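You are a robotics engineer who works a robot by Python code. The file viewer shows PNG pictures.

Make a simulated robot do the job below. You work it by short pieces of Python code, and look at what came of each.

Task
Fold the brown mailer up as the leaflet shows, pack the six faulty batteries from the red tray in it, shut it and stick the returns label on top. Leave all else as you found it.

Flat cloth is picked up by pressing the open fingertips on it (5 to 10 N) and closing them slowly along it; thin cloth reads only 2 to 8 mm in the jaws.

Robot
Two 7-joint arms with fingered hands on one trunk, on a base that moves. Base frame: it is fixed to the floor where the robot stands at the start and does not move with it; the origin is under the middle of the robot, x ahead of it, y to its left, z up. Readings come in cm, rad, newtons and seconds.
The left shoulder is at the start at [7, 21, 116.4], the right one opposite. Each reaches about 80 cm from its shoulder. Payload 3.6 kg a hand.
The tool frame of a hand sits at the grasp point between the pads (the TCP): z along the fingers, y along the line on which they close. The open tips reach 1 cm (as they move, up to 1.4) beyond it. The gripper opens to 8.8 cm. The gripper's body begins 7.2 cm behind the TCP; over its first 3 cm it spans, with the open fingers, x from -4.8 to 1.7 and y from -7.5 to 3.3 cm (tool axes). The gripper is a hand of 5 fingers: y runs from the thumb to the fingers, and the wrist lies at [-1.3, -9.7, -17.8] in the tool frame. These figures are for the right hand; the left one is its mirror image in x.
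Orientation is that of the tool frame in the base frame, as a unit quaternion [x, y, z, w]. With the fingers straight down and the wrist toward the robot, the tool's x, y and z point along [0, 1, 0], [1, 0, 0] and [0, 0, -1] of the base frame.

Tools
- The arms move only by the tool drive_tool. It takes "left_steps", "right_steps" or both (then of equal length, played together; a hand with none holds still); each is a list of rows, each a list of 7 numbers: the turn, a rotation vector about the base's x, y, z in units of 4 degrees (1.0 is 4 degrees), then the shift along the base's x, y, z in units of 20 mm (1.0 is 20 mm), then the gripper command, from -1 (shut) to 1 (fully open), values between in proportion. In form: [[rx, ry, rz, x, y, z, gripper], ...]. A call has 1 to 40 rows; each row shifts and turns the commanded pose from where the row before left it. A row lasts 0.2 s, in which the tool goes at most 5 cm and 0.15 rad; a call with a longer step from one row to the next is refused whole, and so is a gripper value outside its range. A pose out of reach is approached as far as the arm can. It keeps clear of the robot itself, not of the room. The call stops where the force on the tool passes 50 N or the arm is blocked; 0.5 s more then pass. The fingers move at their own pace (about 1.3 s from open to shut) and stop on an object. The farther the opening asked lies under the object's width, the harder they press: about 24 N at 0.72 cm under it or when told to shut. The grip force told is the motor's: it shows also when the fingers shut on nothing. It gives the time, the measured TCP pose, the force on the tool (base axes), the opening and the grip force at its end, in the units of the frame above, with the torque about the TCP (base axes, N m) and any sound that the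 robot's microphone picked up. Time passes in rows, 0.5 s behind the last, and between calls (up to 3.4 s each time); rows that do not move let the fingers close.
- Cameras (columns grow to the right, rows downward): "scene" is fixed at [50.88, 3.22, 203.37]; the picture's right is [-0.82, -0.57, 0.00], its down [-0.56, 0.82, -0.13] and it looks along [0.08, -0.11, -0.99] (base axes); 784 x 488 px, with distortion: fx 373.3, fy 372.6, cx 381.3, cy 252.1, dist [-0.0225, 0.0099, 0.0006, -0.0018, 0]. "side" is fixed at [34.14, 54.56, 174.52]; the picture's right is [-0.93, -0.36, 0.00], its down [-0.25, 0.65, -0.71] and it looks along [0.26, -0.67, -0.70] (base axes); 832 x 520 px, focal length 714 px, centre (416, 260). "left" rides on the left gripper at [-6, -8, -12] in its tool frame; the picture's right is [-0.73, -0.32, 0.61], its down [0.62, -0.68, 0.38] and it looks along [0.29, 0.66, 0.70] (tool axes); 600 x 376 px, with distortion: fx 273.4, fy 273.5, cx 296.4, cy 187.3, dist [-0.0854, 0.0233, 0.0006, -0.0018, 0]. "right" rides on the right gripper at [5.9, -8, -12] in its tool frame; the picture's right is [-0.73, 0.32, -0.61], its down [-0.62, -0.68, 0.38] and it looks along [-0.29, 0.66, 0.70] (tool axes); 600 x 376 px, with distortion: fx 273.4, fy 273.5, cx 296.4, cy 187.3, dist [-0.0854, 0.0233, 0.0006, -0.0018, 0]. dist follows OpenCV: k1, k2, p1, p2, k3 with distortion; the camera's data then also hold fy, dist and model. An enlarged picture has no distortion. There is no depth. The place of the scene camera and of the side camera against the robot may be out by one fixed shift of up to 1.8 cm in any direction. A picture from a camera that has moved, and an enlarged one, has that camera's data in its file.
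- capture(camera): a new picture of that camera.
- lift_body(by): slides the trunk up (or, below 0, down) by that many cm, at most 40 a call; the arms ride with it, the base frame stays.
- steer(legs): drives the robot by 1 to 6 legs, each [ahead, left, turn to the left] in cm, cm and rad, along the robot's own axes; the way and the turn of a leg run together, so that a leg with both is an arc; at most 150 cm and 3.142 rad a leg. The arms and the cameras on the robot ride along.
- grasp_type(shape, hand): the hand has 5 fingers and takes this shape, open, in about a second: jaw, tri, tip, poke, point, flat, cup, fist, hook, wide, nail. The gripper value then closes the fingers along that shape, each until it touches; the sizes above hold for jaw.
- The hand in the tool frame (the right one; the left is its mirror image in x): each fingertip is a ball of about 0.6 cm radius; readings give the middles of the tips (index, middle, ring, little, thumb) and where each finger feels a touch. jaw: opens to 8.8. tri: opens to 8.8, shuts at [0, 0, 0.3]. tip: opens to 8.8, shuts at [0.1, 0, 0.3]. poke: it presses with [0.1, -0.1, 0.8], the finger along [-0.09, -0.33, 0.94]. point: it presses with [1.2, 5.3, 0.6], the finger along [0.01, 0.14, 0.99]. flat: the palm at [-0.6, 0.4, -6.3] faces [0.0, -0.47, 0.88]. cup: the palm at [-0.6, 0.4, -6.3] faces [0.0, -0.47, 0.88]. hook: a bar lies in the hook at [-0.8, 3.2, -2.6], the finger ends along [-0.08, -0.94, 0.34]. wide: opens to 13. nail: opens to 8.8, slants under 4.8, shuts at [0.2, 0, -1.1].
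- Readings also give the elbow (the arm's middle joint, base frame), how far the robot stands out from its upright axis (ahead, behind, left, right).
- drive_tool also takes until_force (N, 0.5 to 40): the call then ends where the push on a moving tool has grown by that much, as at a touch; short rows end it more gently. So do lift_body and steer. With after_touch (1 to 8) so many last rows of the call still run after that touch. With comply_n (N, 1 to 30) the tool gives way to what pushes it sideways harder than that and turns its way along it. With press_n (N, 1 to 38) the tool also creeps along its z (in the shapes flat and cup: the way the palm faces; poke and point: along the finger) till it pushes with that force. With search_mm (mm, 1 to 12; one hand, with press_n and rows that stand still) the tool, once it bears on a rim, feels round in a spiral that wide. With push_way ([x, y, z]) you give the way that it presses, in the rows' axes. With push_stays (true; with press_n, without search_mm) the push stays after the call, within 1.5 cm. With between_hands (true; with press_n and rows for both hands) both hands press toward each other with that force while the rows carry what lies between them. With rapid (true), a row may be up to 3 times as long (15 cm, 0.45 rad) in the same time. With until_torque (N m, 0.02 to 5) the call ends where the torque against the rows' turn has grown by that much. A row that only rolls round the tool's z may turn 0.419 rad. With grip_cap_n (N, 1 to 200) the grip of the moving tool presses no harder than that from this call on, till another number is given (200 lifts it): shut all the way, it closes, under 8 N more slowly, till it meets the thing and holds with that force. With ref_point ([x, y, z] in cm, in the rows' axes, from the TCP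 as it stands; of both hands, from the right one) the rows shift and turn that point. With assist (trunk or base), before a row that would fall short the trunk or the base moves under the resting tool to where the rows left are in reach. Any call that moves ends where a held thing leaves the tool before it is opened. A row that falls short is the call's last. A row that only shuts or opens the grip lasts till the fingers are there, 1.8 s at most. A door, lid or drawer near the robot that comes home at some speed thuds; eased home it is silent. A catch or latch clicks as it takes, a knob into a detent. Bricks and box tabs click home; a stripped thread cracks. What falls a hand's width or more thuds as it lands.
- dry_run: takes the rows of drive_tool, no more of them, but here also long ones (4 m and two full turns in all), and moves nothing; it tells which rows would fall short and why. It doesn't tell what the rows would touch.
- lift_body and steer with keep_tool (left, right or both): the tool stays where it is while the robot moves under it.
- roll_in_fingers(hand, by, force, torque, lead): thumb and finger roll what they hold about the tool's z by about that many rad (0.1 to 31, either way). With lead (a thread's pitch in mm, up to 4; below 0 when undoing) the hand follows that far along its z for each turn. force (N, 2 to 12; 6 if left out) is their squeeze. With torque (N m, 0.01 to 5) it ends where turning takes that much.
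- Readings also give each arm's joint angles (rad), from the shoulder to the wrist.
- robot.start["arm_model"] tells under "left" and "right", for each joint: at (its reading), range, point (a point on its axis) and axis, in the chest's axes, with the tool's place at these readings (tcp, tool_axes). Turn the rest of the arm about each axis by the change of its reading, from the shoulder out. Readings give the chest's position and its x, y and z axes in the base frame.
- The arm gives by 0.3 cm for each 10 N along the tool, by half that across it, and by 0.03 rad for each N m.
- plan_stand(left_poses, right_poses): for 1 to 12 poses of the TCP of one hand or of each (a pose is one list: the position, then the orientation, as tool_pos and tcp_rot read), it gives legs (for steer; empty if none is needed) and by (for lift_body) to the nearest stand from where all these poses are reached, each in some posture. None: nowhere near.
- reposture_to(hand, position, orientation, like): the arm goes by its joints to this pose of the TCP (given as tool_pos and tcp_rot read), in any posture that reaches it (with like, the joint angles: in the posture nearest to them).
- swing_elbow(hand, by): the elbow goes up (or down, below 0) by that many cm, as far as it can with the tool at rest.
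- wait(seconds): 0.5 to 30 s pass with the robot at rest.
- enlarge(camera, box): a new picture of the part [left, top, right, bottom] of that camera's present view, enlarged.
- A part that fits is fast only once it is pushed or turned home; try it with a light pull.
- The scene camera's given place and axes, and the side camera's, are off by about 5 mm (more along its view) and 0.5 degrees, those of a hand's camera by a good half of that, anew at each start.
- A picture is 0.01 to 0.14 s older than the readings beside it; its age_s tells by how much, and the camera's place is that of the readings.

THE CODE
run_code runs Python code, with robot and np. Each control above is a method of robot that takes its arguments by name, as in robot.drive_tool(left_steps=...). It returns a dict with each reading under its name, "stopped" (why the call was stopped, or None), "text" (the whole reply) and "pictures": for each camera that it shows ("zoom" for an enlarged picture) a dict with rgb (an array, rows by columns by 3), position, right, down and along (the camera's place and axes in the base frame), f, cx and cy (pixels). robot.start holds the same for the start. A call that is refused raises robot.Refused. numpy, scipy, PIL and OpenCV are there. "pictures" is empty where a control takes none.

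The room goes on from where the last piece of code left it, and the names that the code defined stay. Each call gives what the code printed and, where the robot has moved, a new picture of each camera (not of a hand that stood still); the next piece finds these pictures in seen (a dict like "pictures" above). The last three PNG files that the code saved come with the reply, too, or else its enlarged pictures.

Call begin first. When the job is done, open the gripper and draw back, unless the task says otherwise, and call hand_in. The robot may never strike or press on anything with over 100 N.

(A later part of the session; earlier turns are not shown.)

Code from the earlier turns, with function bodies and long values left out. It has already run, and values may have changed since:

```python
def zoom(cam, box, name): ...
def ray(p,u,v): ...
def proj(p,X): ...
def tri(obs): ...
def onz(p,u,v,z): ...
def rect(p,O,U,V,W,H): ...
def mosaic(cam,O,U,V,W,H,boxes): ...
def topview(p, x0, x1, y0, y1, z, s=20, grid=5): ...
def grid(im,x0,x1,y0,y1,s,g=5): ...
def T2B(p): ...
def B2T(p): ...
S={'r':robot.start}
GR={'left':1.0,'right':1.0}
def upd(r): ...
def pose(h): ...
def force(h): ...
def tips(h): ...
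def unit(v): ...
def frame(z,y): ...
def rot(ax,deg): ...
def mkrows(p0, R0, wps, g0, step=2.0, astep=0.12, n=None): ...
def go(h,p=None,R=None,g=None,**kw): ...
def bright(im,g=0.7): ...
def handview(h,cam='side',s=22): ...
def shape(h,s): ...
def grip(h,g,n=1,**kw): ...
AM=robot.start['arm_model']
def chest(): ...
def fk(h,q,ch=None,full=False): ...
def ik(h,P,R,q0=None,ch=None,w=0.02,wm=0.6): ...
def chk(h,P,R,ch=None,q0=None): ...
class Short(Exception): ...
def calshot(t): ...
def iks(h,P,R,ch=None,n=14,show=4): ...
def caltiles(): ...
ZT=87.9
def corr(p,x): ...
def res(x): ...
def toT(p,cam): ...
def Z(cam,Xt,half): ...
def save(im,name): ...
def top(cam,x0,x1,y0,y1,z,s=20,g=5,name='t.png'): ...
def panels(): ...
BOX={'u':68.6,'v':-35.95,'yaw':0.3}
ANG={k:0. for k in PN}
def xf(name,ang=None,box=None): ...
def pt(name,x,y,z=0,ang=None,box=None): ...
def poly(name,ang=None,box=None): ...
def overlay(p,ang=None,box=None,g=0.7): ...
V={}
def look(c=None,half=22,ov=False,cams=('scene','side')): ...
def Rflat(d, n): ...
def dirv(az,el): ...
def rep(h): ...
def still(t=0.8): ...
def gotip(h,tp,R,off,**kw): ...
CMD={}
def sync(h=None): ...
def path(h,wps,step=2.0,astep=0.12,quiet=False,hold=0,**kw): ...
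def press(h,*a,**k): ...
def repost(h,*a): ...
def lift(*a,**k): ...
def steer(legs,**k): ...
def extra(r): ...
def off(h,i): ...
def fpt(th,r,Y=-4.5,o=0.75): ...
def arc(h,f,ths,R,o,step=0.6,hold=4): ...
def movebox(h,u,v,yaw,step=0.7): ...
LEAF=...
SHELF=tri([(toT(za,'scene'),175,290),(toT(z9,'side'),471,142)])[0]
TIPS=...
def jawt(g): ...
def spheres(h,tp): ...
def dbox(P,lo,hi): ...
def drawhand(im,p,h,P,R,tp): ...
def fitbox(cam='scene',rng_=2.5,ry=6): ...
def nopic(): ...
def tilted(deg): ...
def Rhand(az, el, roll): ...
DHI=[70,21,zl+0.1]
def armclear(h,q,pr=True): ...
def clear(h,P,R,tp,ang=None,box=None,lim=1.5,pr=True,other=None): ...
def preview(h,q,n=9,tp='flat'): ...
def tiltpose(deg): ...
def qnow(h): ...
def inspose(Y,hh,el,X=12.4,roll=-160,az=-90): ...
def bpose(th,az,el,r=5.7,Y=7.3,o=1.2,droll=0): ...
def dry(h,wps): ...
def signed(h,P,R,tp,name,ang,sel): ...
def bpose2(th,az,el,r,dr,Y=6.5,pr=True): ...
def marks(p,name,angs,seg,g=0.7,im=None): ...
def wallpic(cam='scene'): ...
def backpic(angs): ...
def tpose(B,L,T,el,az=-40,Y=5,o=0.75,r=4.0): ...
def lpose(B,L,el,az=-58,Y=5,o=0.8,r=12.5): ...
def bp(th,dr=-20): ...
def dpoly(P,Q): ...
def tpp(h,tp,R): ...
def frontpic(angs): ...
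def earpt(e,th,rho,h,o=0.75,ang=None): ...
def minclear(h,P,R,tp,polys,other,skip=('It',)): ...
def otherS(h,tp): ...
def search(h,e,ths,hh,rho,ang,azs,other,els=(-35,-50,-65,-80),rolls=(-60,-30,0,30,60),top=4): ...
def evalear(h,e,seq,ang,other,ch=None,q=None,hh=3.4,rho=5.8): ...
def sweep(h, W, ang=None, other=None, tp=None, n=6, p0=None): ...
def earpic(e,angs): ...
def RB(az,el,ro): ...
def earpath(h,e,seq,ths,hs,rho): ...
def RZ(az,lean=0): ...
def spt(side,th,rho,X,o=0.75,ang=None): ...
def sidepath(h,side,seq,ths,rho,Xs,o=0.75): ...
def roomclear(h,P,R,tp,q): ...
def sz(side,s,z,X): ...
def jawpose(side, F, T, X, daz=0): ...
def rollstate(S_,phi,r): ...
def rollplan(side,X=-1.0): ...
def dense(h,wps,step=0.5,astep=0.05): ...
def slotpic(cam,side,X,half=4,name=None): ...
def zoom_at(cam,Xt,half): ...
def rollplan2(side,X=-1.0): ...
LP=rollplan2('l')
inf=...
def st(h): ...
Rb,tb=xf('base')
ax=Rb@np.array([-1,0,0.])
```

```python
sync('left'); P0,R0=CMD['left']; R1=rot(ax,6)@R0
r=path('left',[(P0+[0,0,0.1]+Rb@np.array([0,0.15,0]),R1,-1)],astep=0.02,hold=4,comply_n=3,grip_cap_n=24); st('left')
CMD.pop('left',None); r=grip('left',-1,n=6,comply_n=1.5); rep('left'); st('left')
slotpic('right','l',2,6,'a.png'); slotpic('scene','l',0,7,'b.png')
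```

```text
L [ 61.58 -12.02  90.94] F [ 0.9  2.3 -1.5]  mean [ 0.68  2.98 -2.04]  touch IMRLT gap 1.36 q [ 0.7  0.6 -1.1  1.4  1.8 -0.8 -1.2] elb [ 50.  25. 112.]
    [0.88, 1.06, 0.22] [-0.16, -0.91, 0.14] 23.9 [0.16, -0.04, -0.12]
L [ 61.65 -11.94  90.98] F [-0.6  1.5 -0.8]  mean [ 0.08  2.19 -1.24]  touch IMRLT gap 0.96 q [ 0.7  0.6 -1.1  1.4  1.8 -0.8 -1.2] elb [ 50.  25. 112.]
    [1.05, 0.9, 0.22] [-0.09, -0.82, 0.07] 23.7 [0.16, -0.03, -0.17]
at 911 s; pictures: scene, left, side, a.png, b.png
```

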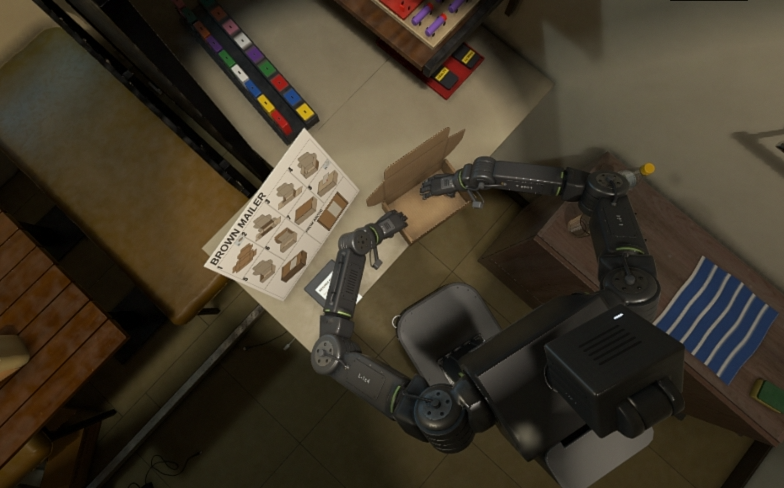

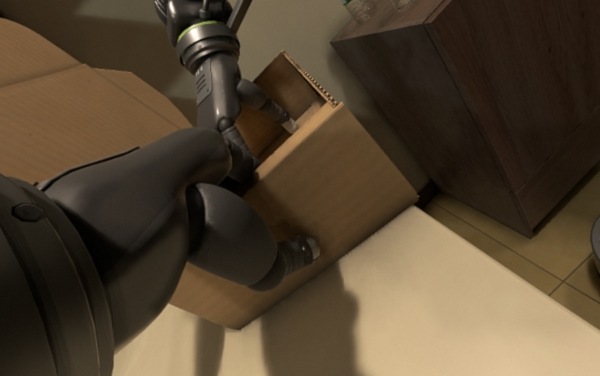

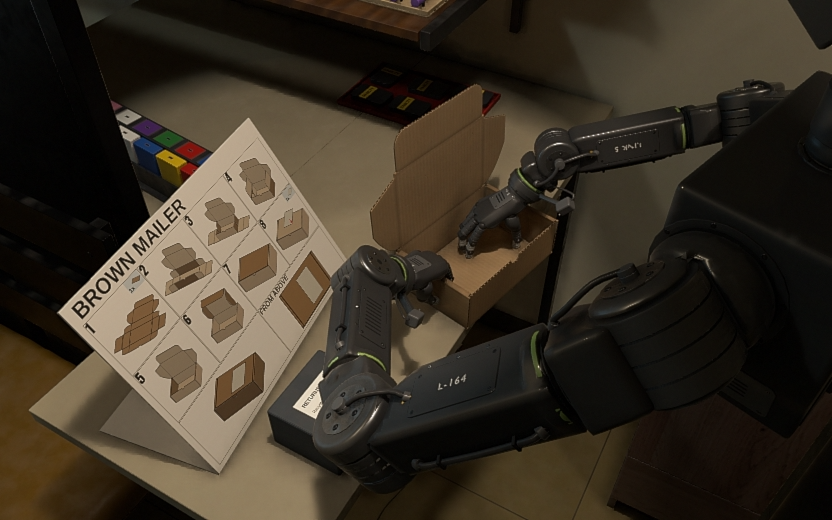

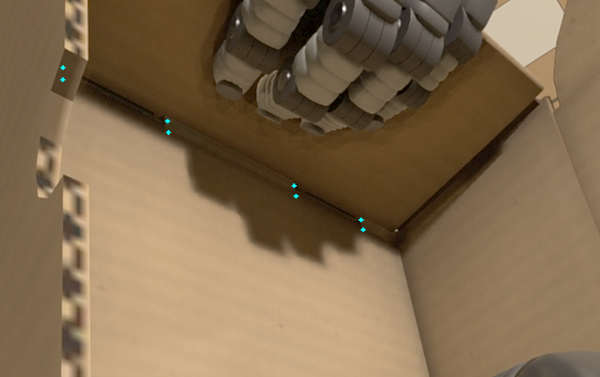

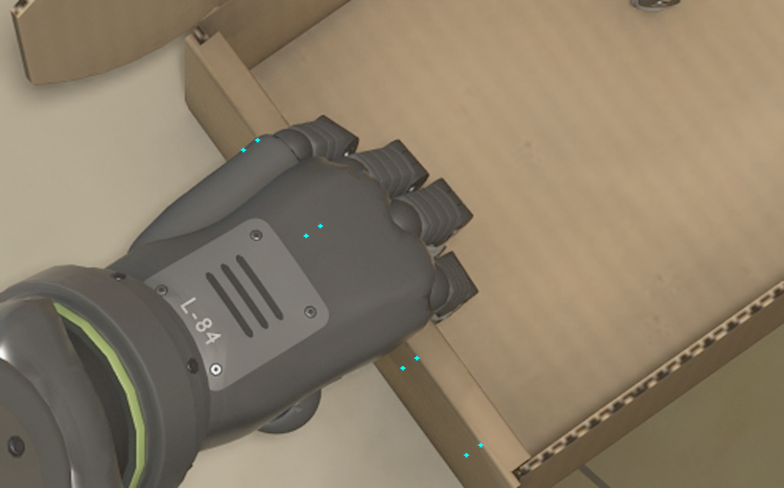

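```python
CMD.pop('left',None); sync('left'); P0,R0=CMD['left']
lam=np.degrees(np.arcsin(R0[2,1])); print('lean',lam)
r=path('left',[(P0+[0,0,-0.1],rot(ax,-(lam+3))@R0,-1)],astep=0.03,hold=3,comply_n=3); st('left')
slotpic('right','l',2,6,'a0.png')
CMD.pop('left',None)
r=grip('left',-0.7,n=4); rep('left')
r=grip('left',-0.3,n=4); rep('left')
sync('left'); P0,R0=CMD['left']
path('left',[(P0+[0,0,7],R0,None),(P0+[0,6,10],RZ(-80,10),None)],step=1.2,until_force=4)
ANG.update(Sl=90,Pl=90,Il=90)
slotpic('right','l',2,6,'a.png'); look(half=17,ov=False,cams=('scene',))
```

```text
lean 16.892847302693454
   heard : click, click
L [ 61.65 -11.92  90.97] F [ 0.2 -0.4  0.9]  mean [ 0.89 -0.59 -0.12]  touch IMRT gap 0.92 q [ 0.9  0.5 -1.3  1.5  1.4 -1.  -0.7] elb [ 53.  22. 115.]
    [1.05, 0.9, 0.22] [-0.04, -0.63, 0.12] 24.0 [-0.12, 0.05, -0.05]
   heard : click, click, click, click
L [ 61.59 -11.86  91.04] F [-0.7  0.4 -0.9]  mean [ 0.17 -0.54 -0.62]  touch IRT gap 1.39 q [ 0.9  0.5 -1.3  1.5  1.4 -1.  -0.7] elb [ 53.  22. 115.]
L [ 61.59 -11.84  91.03] F [-1.  -0.9  0. ]  mean [ 0.19  0.18 -0.02]  gap 2.89 q [ 0.9  0.5 -1.3  1.5  1.4 -1.  -0.7] elb [ 53.  22. 115.]
L [ 61.77  -5.82 100.86] F [-0.4 -0.6  0. ]   gap 2.89 q [ 0.8  0.9 -1.1  1.9  1.5 -0.8 -0.6] elb [ 50.  33. 118.]
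at 925 s; pictures: scene, left, side, a0.png, a.png, scene_z.png
```

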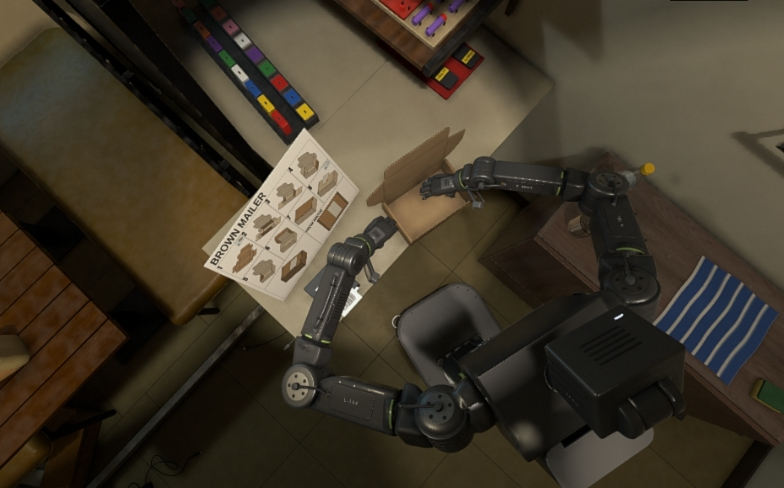

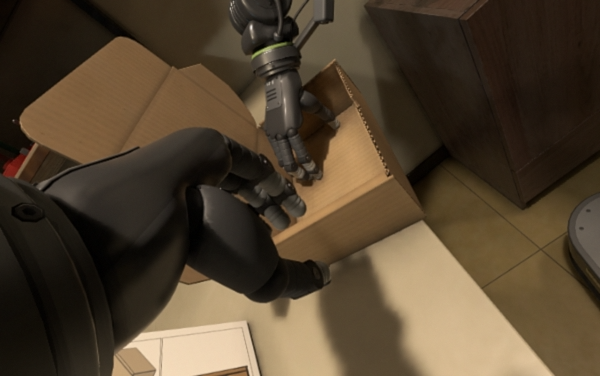

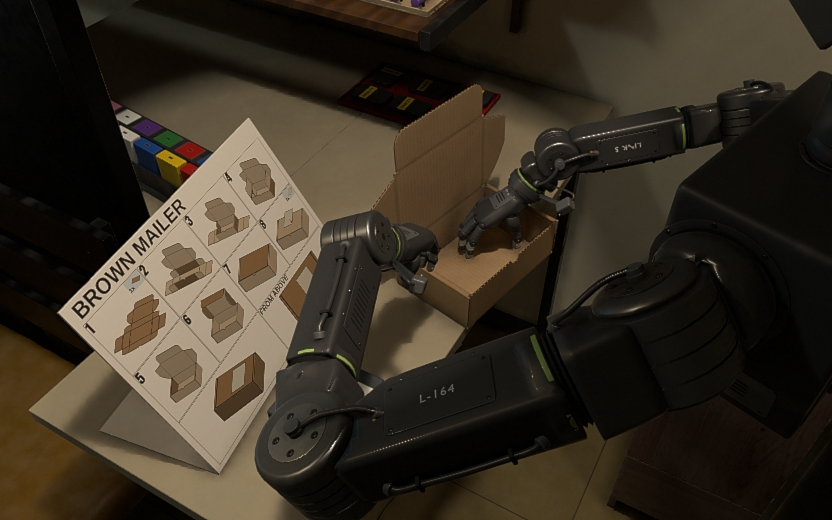

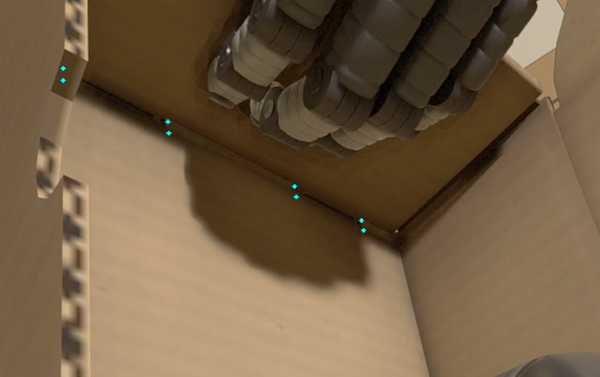

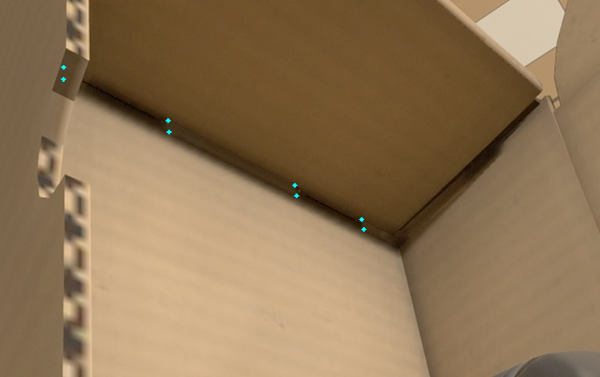

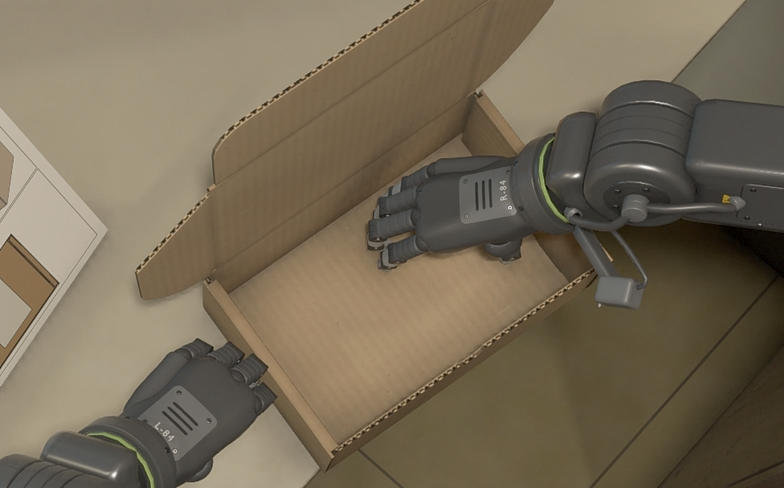

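```python
upd(robot.drive_tool(right_steps=[[0,0,0,0,0,0.5,GR['right']]]*3)); CMD.pop('right',None); sync('right')
P0,R0=CMD['right']; path('right',[(P0+[-1,0,8],R0,None),(P0+[-8,-10,12],R0,None)],step=1.5)
p=Z('side',[92,-66,89],15); save(bright(p['rgb'],0.5),'a.png'); V['t_side']=p
p=Z('scene',[88,-64,89],15); save(bright(p['rgb'],0.5),'b.png'); V['t_scene']=p
p=Z('scene',[79,-3,97],13); save(np.ascontiguousarray(bright(p['rgb'],0.9)),'c.png')
```

```text
R [ 51.29 -37.96 101.96] F [ 0.   0.5 -0.2]   gap 7.39 q [ 0.9  1.2 -1.1  2.  -1.6  0.8  2.7] elb [ 17. -54. 124.]
at 931 s; pictures: scene, right, side, a.png, b.png, c.png
```

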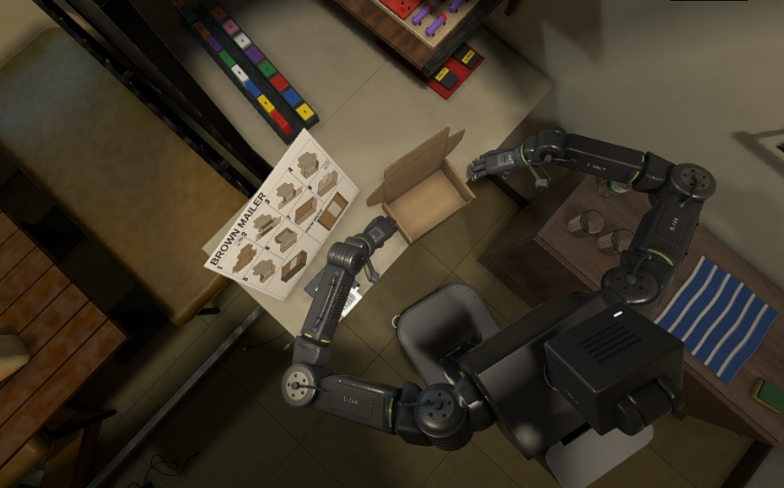

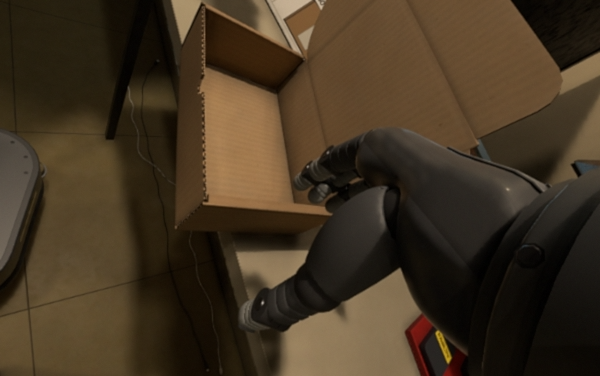

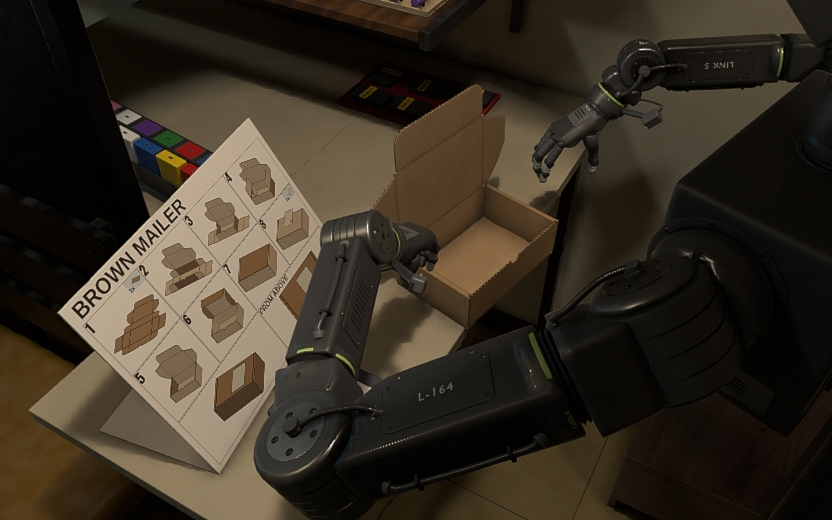

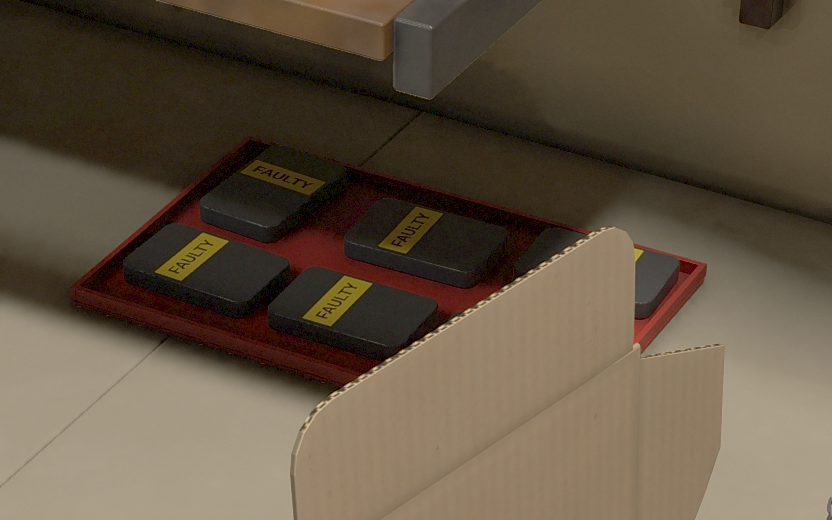

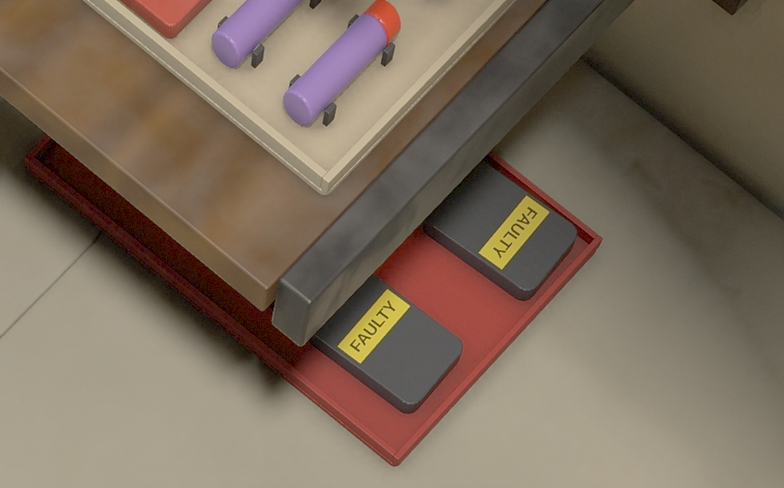

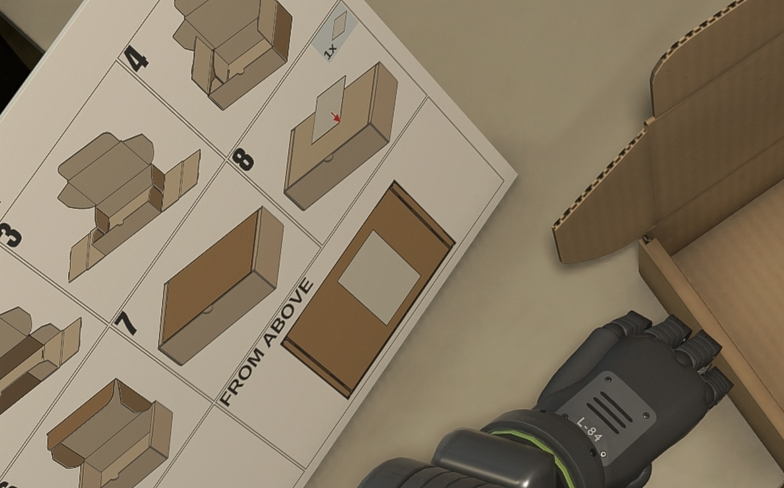

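```python
top('scene',-25,75,-70,40,0,s=7,g=10,name='a.png')
top('scene',-25,75,-70,40,22,s=7,g=10,name='b.png')
top('side',75,115,-84,-50,89.8,s=20,g=5,name='c.png')
print(chest())
```

```text
(array([ 15.16366403,  -1.45687784, 131.26      ]), array([[ 9.56446737e-01,  2.91955167e-01,  2.26599516e-03],
       [-2.91955167e-01,  9.56446737e-01, -1.11142519e-03],
       [-2.50000000e-03,  4.00000000e-04,  1.00000000e+00]]))
at 931 s; pictures: a.png, b.png, c.png
```

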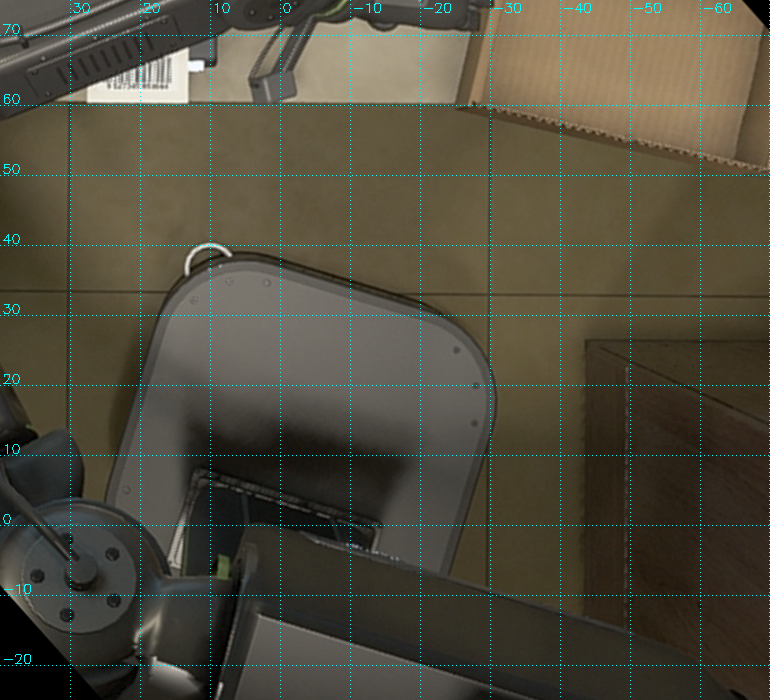

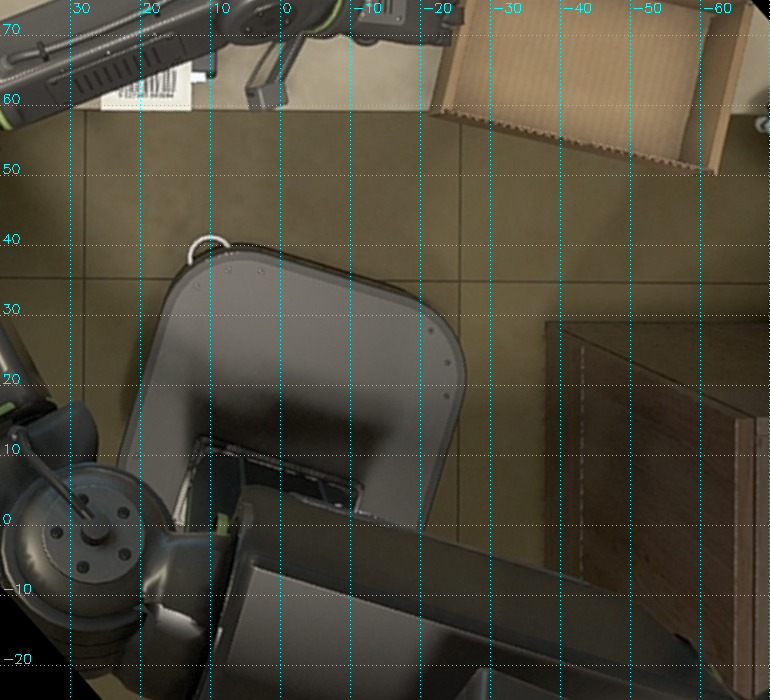

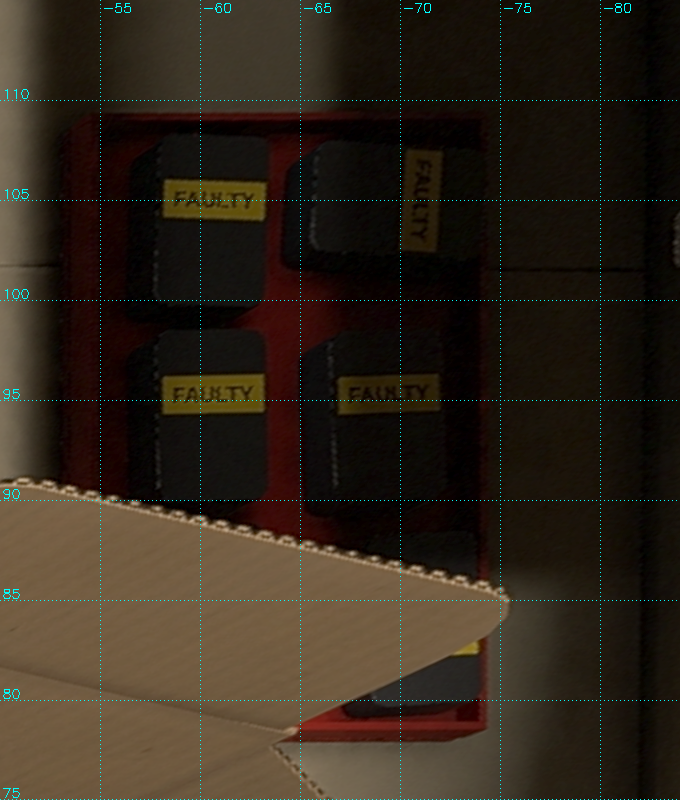

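```python
def RT_(az,lean=0,tilt=0):
    y=dirv(az,0); R=frame(np.array([0,0,-1.])+y*np.tan(np.radians(lean)),y)
    return rot(R[:,1],tilt)@R
def CH(u,v,th,z): return (np.array([u,v,z],float),rot([0,0,1],th))
def fullarm(h,q,ch=None):
    pts=fk(h,q,ch,True)[2]; sh,el,wr=pts[1],pts[3],pts[5]
    Q=np.array([sh+(el-sh)*s for s in np.linspace(0,1,7)]+[el+(wr-el)*s for s in np.linspace(0,1,9)[1:]]); r=np.r_[7,6.5,6,6,6,6,6.3,5.5,[4.8]*6,4.6]
    o={'shelf':(dbox(Q,[SHELF[0],-90,SHELF[2]],[200,SHELF[1],125])-r).min(),'table':(dbox(Q,[55.8,-85,84],[150,35,ZT])-r).min(),'wall':(Q[:,1]+86-r).min(),
       'box':min((dpoly(Q,poly(n))-r).min() for n in ('L','T','Dr','Dl','F','Sr','Sl')),'disp':(dbox(Q,[55.5,9,88],DHI)-r).min(),'leaf':(dpoly(Q,np.array(LEAF))-r).min(),
       'bot':(dbox(Q,[13,-77,70],[22,-69,101])-r).min(),'glass':(dbox(Q,[2,-61,70],[22,-50,90])-r).min()}
    return {k:round(float(v),1) for k,v in o.items() if v<5}
def best(h,P,R,ch,n=10,show=2):
    rg=np.array(AM[h]['range']); mid=rg.mean(1); half=(rg[:,1]-rg[:,0])/2; out=[]; rs=np.random.RandomState(0)
    for k in range(n):
        q,e,m=ik(h,np.asarray(P,float),R,mid+half*rs.uniform(-0.6,0.6,7),ch,w=0.005)
        if e<0.3 and not any(np.abs(q-o[1]).max()<0.8 for o in out): out.append((-m.min(),q))
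    out.sort(key=lambda o:o[0])
    if not out: print('    none')
    for m,q in out[:show]:
        pts=fk(h,q,ch,True)[2]; print('    marg %.2f'%-m,q.round(1),'el',pts[3].round(0),'wr',pts[5].round(0),fullarm(h,q,ch))
    return [o[1] for o in out]
BOX0=dict(BOX); BOX.update(u=65.5,v=-18,yaw=0)
ch=CH(42,-16,8,114)
for nm,P,azs in [('FL',(103.8,-60.5),(90,-90)),('FR',(104.7,-70),(0,)),('ML',(94.2,-60.5),(90,-90)),('MR',(94.2,-69.3),(-90,)),('NL',(84.8,-60.5),(90,-90)),('NR',(84,-70.5),(-90,))]:
    for az in azs:
        print(nm,az); best('right',[*P,89.2],RT_(az),ch)
for z in (131,138):
  for Y in (-4,4):
    print('box',z,Y); best('right',pt('base',0.4,Y,1.5),RT_(90),CH(42,-16,8,z))
BOX.update(BOX0)
```

```text
FL 90
    none
FL -90
    marg 0.28 [ 1.3 -0.1  1.4  1.1 -1.8 -1.1  0.8] el [ 81. -31. 107.] wr [103. -51. 107.] {'shelf': 2.8, 'box': -3.5}
    marg 0.05 [ 1.9  0.9 -2.4  1.1  1.4 -1.4  2. ] el [ 76. -55. 118.] wr [103. -51. 107.] {'shelf': -4.8}
FR 0
    marg 0.30 [ 0.7  1.1 -0.3  0.9  1.1 -1.1 -0.3] el [ 68. -60. 104.] wr [ 95. -71. 107.] {'shelf': 3.1}
    marg 0.30 [1.8 0.5 2.3 0.9 1.6 0.9 1.7] el [ 79. -49. 118.] wr [ 95. -71. 107.] {'shelf': -5.7}
ML 90
    marg 0.05 [-1.1  2.2  0.   0.9  0.1  1.4  0.9] el [ 72. -58. 120.] wr [ 95. -70. 107.] {'shelf': -4.8}
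    marg 0.01 [-1.1  2.4 -0.3  0.9 -2.7 -1.4 -2.4] el [ 75. -55. 121.] wr [ 95. -70. 107.] {'shelf': -4.8}
ML -90
    marg 0.27 [-0.8  2.3  0.1  1.7  1.5 -1.1  2.3] el [ 72. -56. 126.] wr [ 93. -51. 107.] {'shelf': -4.8}
    marg 0.27 [-0.8  2.3  0.1  1.7 -1.7  1.1 -0.8] el [ 72. -56. 126.] wr [ 93. -51. 107.] {'shelf': -4.8}
MR -90
    marg 0.31 [-0.8  2.3 -0.1  1.5 -1.6  1.  -1.1] el [ 71. -57. 126.] wr [ 93. -60. 107.] {'shelf': -4.8}
    marg 0.30 [-0.8  2.3 -0.1  1.5  1.6 -1.   2.1] el [ 71. -57. 126.] wr [ 93. -60. 107.] {'shelf': -4.8}
NL 90
    marg 0.27 [-0.6  2.1 -0.4  1.4 -0.   1.1  0.8] el [ 66. -61. 126.] wr [ 86. -70. 107.] {'shelf': -3.2}
    marg 0.17 [-0.3  1.8 -0.3  1.4  2.6 -1.2 -1.9] el [ 60. -65. 120.] wr [ 86. -70. 107.] {'shelf': -0.3}
NL -90
    marg 0.30 [-0.5  2.3 -0.2  2.1 -1.8  1.1 -0.6] el [ 66. -58. 129.] wr [ 84. -51. 107.] {'shelf': -2.7}
    marg 0.30 [-0.5  2.3 -0.2  2.1  1.3 -1.1  2.5] el [ 66. -58. 129.] wr [ 84. -51. 107.] {'shelf': -2.6}
NR -90
    marg 0.41 [-0.3  2.2 -0.5  1.9 -1.9  1.  -0.9] el [ 63. -61. 128.] wr [ 83. -61. 107.] {'shelf': -1.6}
    marg 0.30 [ 1.2 -0.1  1.4  1.9 -1.2 -1.1  0. ] el [ 80. -32. 103.] wr [ 83. -61. 107.] {'shelf': 3.1, 'box': -4.3}
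box 131 -4
    marg 0.17 [-0.1  0.9 -0.8  2.3 -2.4  1.   2.7] el [ 54. -58. 110.] wr [ 67. -32. 107.] {'box': 2.0}
    marg 0.17 [ 0.2  1.  -1.1  2.3  0.7 -0.8 -0.3] el [ 59. -59. 113.] wr [ 67. -32. 107.] {'box': 2.0}
box 131 4
    marg 0.25 [ 0.1  0.7 -1.1  2.3  0.6 -1.1 -0.3] el [ 59. -52. 106.] wr [ 67. -24. 107.] {'box': 2.1}
    marg 0.25 [ 1.   0.7 -2.   2.3  0.4 -0.7  0.5] el [ 75. -50. 116.] wr [ 67. -24. 107.] {'shelf': -1.1, 'box': 0.3}
box 138 -4
    marg 0.41 [-0.2  0.8 -0.7  2.1 -2.4  0.9  2.4] el [ 52. -56. 114.] wr [ 67. -32. 107.] {'box': 2.0}
    marg 0.41 [ 0.1  0.9 -1.1  2.1  0.7 -0.7 -0.5] el [ 58. -58. 117.] wr [ 67. -32. 107.] {'box': 2.0}
box 138 4
    marg 0.48 [ 0.8  0.7 -2.   2.   0.3 -0.6  0.4] el [ 72. -50. 120.] wr [ 67. -24. 107.] {'shelf': 1.0, 'box': 1.0}
    marg 0.31 [-0.1  0.5 -0.9  2.  -2.5  1.   2.6] el [ 53. -49. 110.] wr [ 67. -24. 107.] {'box': 2.1}
at 931 s; pictures: none, as the robot has not moved
```

```python
print(TIPS)
BOX.update(u=65.5,v=-18,yaw=0)
for ch in (CH(36,-17,0,118),CH(40,-17,5,116)):
  print('STANCE',ch[0])
  for nm,P,opts in [('FL',(103.8,-61.3),[(90,0,-30)]),('FR',(104.7,-71),[(0,0,0),(0,8,0)]),('ML',(94.2,-61.3),[(90,0,-30)]),('MR',(94.2,-70),[(82,-3,-30),(-90,0,20)]),('NL',(84.8,-61.5),[(90,0,-30)]),('NR',(84,-71.3),[(80,-3,-30),(-90,0,20)])]:
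    for o in opts:
        print(nm,o); best('right',[*P,89.2],RT_(*o),ch,n=8,show=2)
BOX.update(BOX0)
```

```text
{'jaw': [[0.55, 4.97, 0.19], [-0.86, 4.97, 0.3], [-2.33, 4.96, 0.09], [-3.57, 4.79, -1.54], [0, -5, 0.05]], 'jaw0': [[0.5, 0.6, 0.35], [-0.9, 0.6, 0.3], [-2.3, 0.6, 0], [-3.6, 0.7, -1], [0, -0.7, 0.3]], 'flat': [[0.92, 7.85, -1.8], [-0.9, 8.4, -1.1], [-2.68, 7.43, -1.32], [-4.6, 5.66, -2.3], [3.7, 4.6, -3.87]], 'point': [[1.26, 5.63, -0.21], [-0.88, -0.77, -4.43], [-2.06, -0.76, -4.87], [-3.07, -0.89, -5.22], [1.46, 2.78, -2.29]], 'poke': [[0.16, 0.38, 0.4], [-0.8, -0.2, -3.6], [-2.09, -0.56, -4.2], [-3.33, -0.75, -4.5], [1, 0, -3.2]], 'tip0': [[0.14, 0.5, 0.34], [-0.83, -0.32, -3.95], [-2.13, -0.61, -4.77], [-3.07, -0.52, -5.28], [-0.08, -0.65, 0.33]]}
STANCE [ 36. -17. 118.]
FL (90, 0, -30)
    none
FR (0, 0, 0)
    none
FR (0, 8, 0)
    none
ML (90, 0, -30)
    marg 0.31 [ 1.2  1.1 -1.4  0.9  2.3 -1.1 -2.2] el [ 59. -64. 112.] wr [ 86. -71. 105.] {'shelf': 3.0}
    marg 0.30 [ 1.2  1.1 -1.3  0.9 -0.8  1.1  0.9] el [ 59. -64. 112.] wr [ 86. -71. 105.] {'shelf': 3.0}
MR (82, -3, -30)
    marg 0.26 [ 1.5  0.9 -2.2  0.5 -0.2  1.2  0.7] el [ 62. -62. 115.] wr [ 85. -78. 106.] {'shelf': 1.7, 'wall': 3.7}
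    marg 0.22 [ 1.3  1.  -1.7  0.5  2.6 -1.2 -2.4] el [ 62. -62. 113.] wr [ 85. -78. 106.] {'shelf': 2.3, 'wall': 3.7}
MR (-90, 0, 20)
    marg 0.30 [ 0.9 -0.1  1.   1.3 -0.9 -1.1  0.8] el [ 68. -39. 100.] wr [ 87. -60. 105.] {'shelf': 4.6, 'box': 0.1}
    marg 0.30 [ 1.6  1.  -2.1  1.3 -2.2  1.1 -0.9] el [ 60. -63. 117.] wr [ 87. -60. 105.] {'shelf': 0.7}
NL (90, 0, -30)
    marg 0.38 [ 0.4  1.3 -0.6  1.4 -1.   1.   1.1] el [ 49. -68. 111.] wr [ 77. -71. 105.] {}
    marg 0.34 [ 0.4  1.3 -0.5  1.4  2.1 -1.1 -2. ] el [ 48. -67. 110.] wr [ 77. -71. 105.] {}
NR (80, -3, -30)
    marg 0.35 [ 0.5  1.4 -0.7  1.2 -0.9  1.1  1. ] el [ 48. -68. 112.] wr [ 75. -79. 106.] {'wall': 2.8}
    marg 0.30 [ 0.4  1.3 -0.4  1.2  2.1 -1.1 -2.1] el [ 48. -68. 111.] wr [ 75. -79. 106.] {'wall': 2.8}
NR (-90, 0, 20)
    marg 0.31 [-0.8  2.1  0.1  1.7 -2.2  0.9 -0.5] el [ 56. -65. 126.] wr [ 77. -62. 105.] {'shelf': 3.9}
    marg 0.23 [ 1.8  1.4 -2.3  1.7  0.8 -1.2  2.4] el [ 51. -68. 118.] wr [ 77. -62. 105.] {}
STANCE [ 40. -17. 116.]
FL (90, 0, -30)
    marg 0.24 [ 1.6  0.9 -2.3  0.6 -0.1  1.2  0.7] el [ 71. -58. 114.] wr [ 96. -71. 105.] {'shelf': -0.9}
    marg 0.19 [ 1.4  1.  -1.7  0.6  2.6 -1.2 -2.3] el [ 70. -59. 112.] wr [ 96. -71. 105.] {'shelf': 0.6}
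FR (0, 0, 0)
    marg 0.36 [ 1.   0.9 -0.4  0.6  1.1 -1.1 -0.5] el [ 69. -58. 107.] wr [ 95. -72. 107.] {'shelf': 2.9}
    marg 0.30 [ 1.3  1.  -1.3  0.6 -1.4  0.8  2.7] el [ 69. -60. 111.] wr [ 95. -72. 107.] {'shelf': 0.4}
FR (0, 8, 0)
    marg 0.50 [ 0.8  1.  -0.3  0.8  1.2 -0.9 -0.4] el [ 66. -60. 105.] wr [ 93. -72. 105.] {'shelf': 4.5}
    marg 0.31 [ 1.4  1.1 -1.6  0.8 -1.1  0.6  2.7] el [ 66. -63. 112.] wr [ 93. -72. 105.] {'shelf': 0.9}
ML (90, 0, -30)
    marg 0.31 [ 0.6  1.3 -0.7  1.3 -0.9  1.1  1.1] el [ 58. -66. 110.] wr [ 86. -71. 105.] {'shelf': 3.5}
    marg 0.30 [ 0.5  1.3 -0.6  1.3  2.2 -1.1 -2.1] el [ 58. -66. 110.] wr [ 86. -71. 105.] {'shelf': 3.6}
MR (82, -3, -30)
    marg 0.30 [ 1.   1.4 -1.1  1.  -0.8  1.1  0.9] el [ 59. -66. 112.] wr [ 85. -78. 106.] {'shelf': 2.7, 'wall': 3.7}
    marg 0.30 [ 1.   1.4 -1.1  1.   2.3 -1.1 -2.2] el [ 59. -66. 112.] wr [ 85. -78. 106.] {'shelf': 2.7, 'wall': 3.7}
MR (-90, 0, 20)
    marg 0.31 [-0.8  2.3 -0.   1.6 -2.   0.8 -0.5] el [ 67. -60. 127.] wr [ 87. -60. 105.] {'shelf': -3.6}
    marg 0.30 [-0.8  2.3 -0.   1.6  1.1 -0.8  2.7] el [ 67. -60. 127.] wr [ 87. -60. 105.] {'shelf': -3.6}
NL (90, 0, -30)
    marg 0.63 [ 0.1  1.8 -0.7  1.6 -0.2  0.8  0.6] el [ 53. -67. 122.] wr [ 77. -71. 105.] {'shelf': 4.6}
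    marg 0.55 [ 0.9  1.7 -1.4  1.6 -0.6  0.9  0.9] el [ 51. -68. 117.] wr [ 77. -71. 105.] {}
NR (80, -3, -30)
    marg 0.55 [ 0.1  1.8 -0.8  1.4 -0.1  0.9  0.6] el [ 53. -67. 121.] wr [ 75. -79. 106.] {'wall': 2.8}
    marg 0.49 [ 0.9  1.7 -1.4  1.4 -0.5  0.9  0.8] el [ 50. -68. 117.] wr [ 75. -79. 106.] {'wall': 2.8}
NR (-90, 0, 20)
    marg 0.34 [ 0.   1.8 -0.6  1.9 -2.4  1.1 -0.6] el [ 54. -67. 122.] wr [ 77. -62. 105.] {'shelf': 4.4}
    marg 0.30 [ 0.2  1.8 -0.7  1.9  0.8 -1.1  2.5] el [ 53. -68. 121.] wr [ 77. -62. 105.] {'shelf': 4.6}
at 931 s; pictures: none, as the robot has not moved
```

```python
sync('left'); Rp=RZ(-90); Pp=pt('base',-0.5,11.55,4.2)
W=[(Pp+[0,0,6.5],Rp,-0.2),(Pp,Rp,-0.2)]
sweep('left',W,tp=jawt(-0.2))
path('left',W[:1],step=1.5); path('left',W[1:],step=1.0,until_force=4)
grip('left',-1,n=8,grip_cap_n=8); rep('left')
look(half=20,ov=True,cams=('scene',))
```

```text
seg 0 
 seg 1 
L [ 62.12 -12.07  98.85] F [-0.8  0.3  0.4]   gap 3.19 q [ 1.   0.6 -1.2  1.7  1.4 -1.1 -0.6] elb [ 54.  24. 117.]
L [ 61.95 -12.19  92.16] F [-0.5  0.9  0.4]   gap 3.19 q [ 0.9  0.5 -1.2  1.5  1.4 -1.  -0.7] elb [ 52.  23. 114.]
L [ 61.94 -12.18  92.18] F [0.1 0.4 0.3]  mean [0.13 0.05 0.47]  touch IMRLT gap 0.28 q [ 0.9  0.5 -1.2  1.5  1.4 -1.  -0.7] elb [ 52.  23. 114.]
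at 939 s; pictures: scene, left, side, scene_z.png
```

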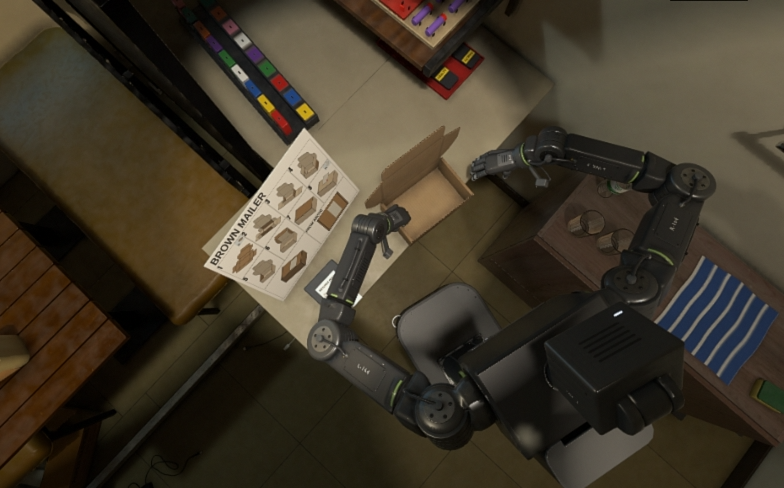

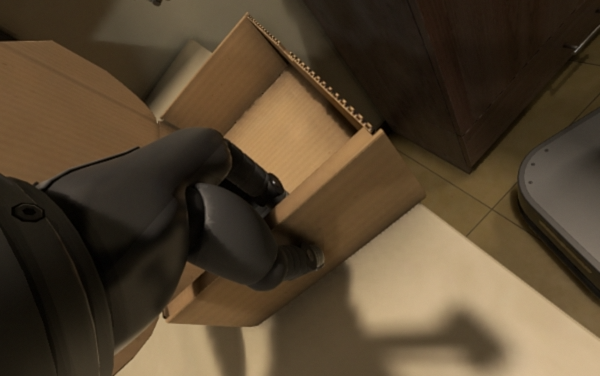

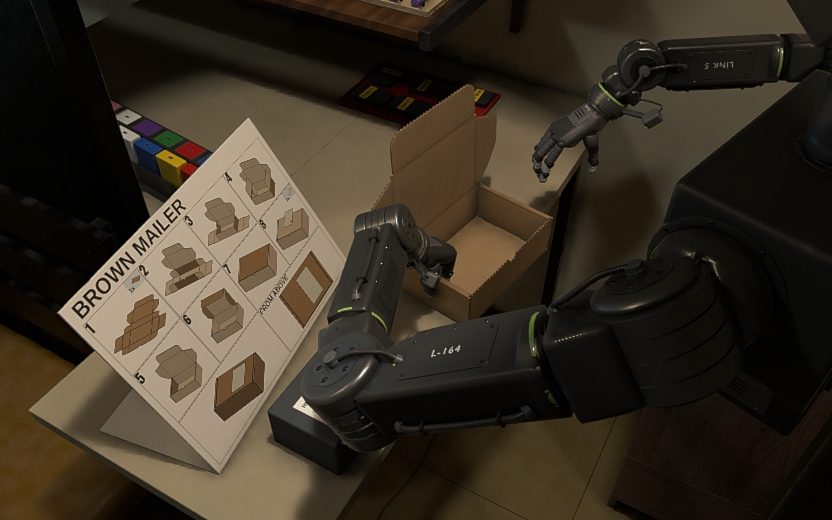

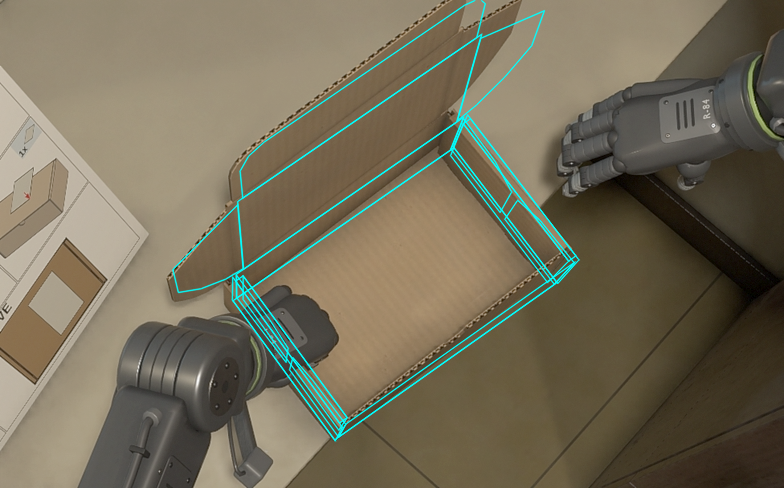

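```python
BOX.update(u=61.1,v=-23.0,yaw=-9.8)
movebox('left',65.7,-17.5,1.0,step=0.5)
grip('left',-0.65,n=3); grip('left',-0.2,n=3)
P0,R0=CMD['left']
path('left',[(P0+[0,0,7],R0,None),(P0+[-8,2,12],rot([0,0,1],25)@R0,None)],step=1.2,until_force=4)
look(half=20,ov=True); save(bright(V['scene']['rgb']),'raw.png')
```

```text
L [64.54 -6.5  92.22] F [ 0.1 -0.1  0.8]  mean [-0.38 -0.29  0.38]  touch IMRLT gap 0.17 q [ 0.9  0.7 -1.2  1.6  1.4 -0.9 -0.6] elb [ 51.  28. 115.]
L [ 56.75  -4.54 104.47] F [0.2 0.  0.3]   gap 3.52 q [ 0.9  0.9 -1.1  2.3  0.9 -1.1  0.4] elb [ 50.  34. 119.]
at 953 s; pictures: scene, left, side, scene_z.png, side_z.png, raw.png
```

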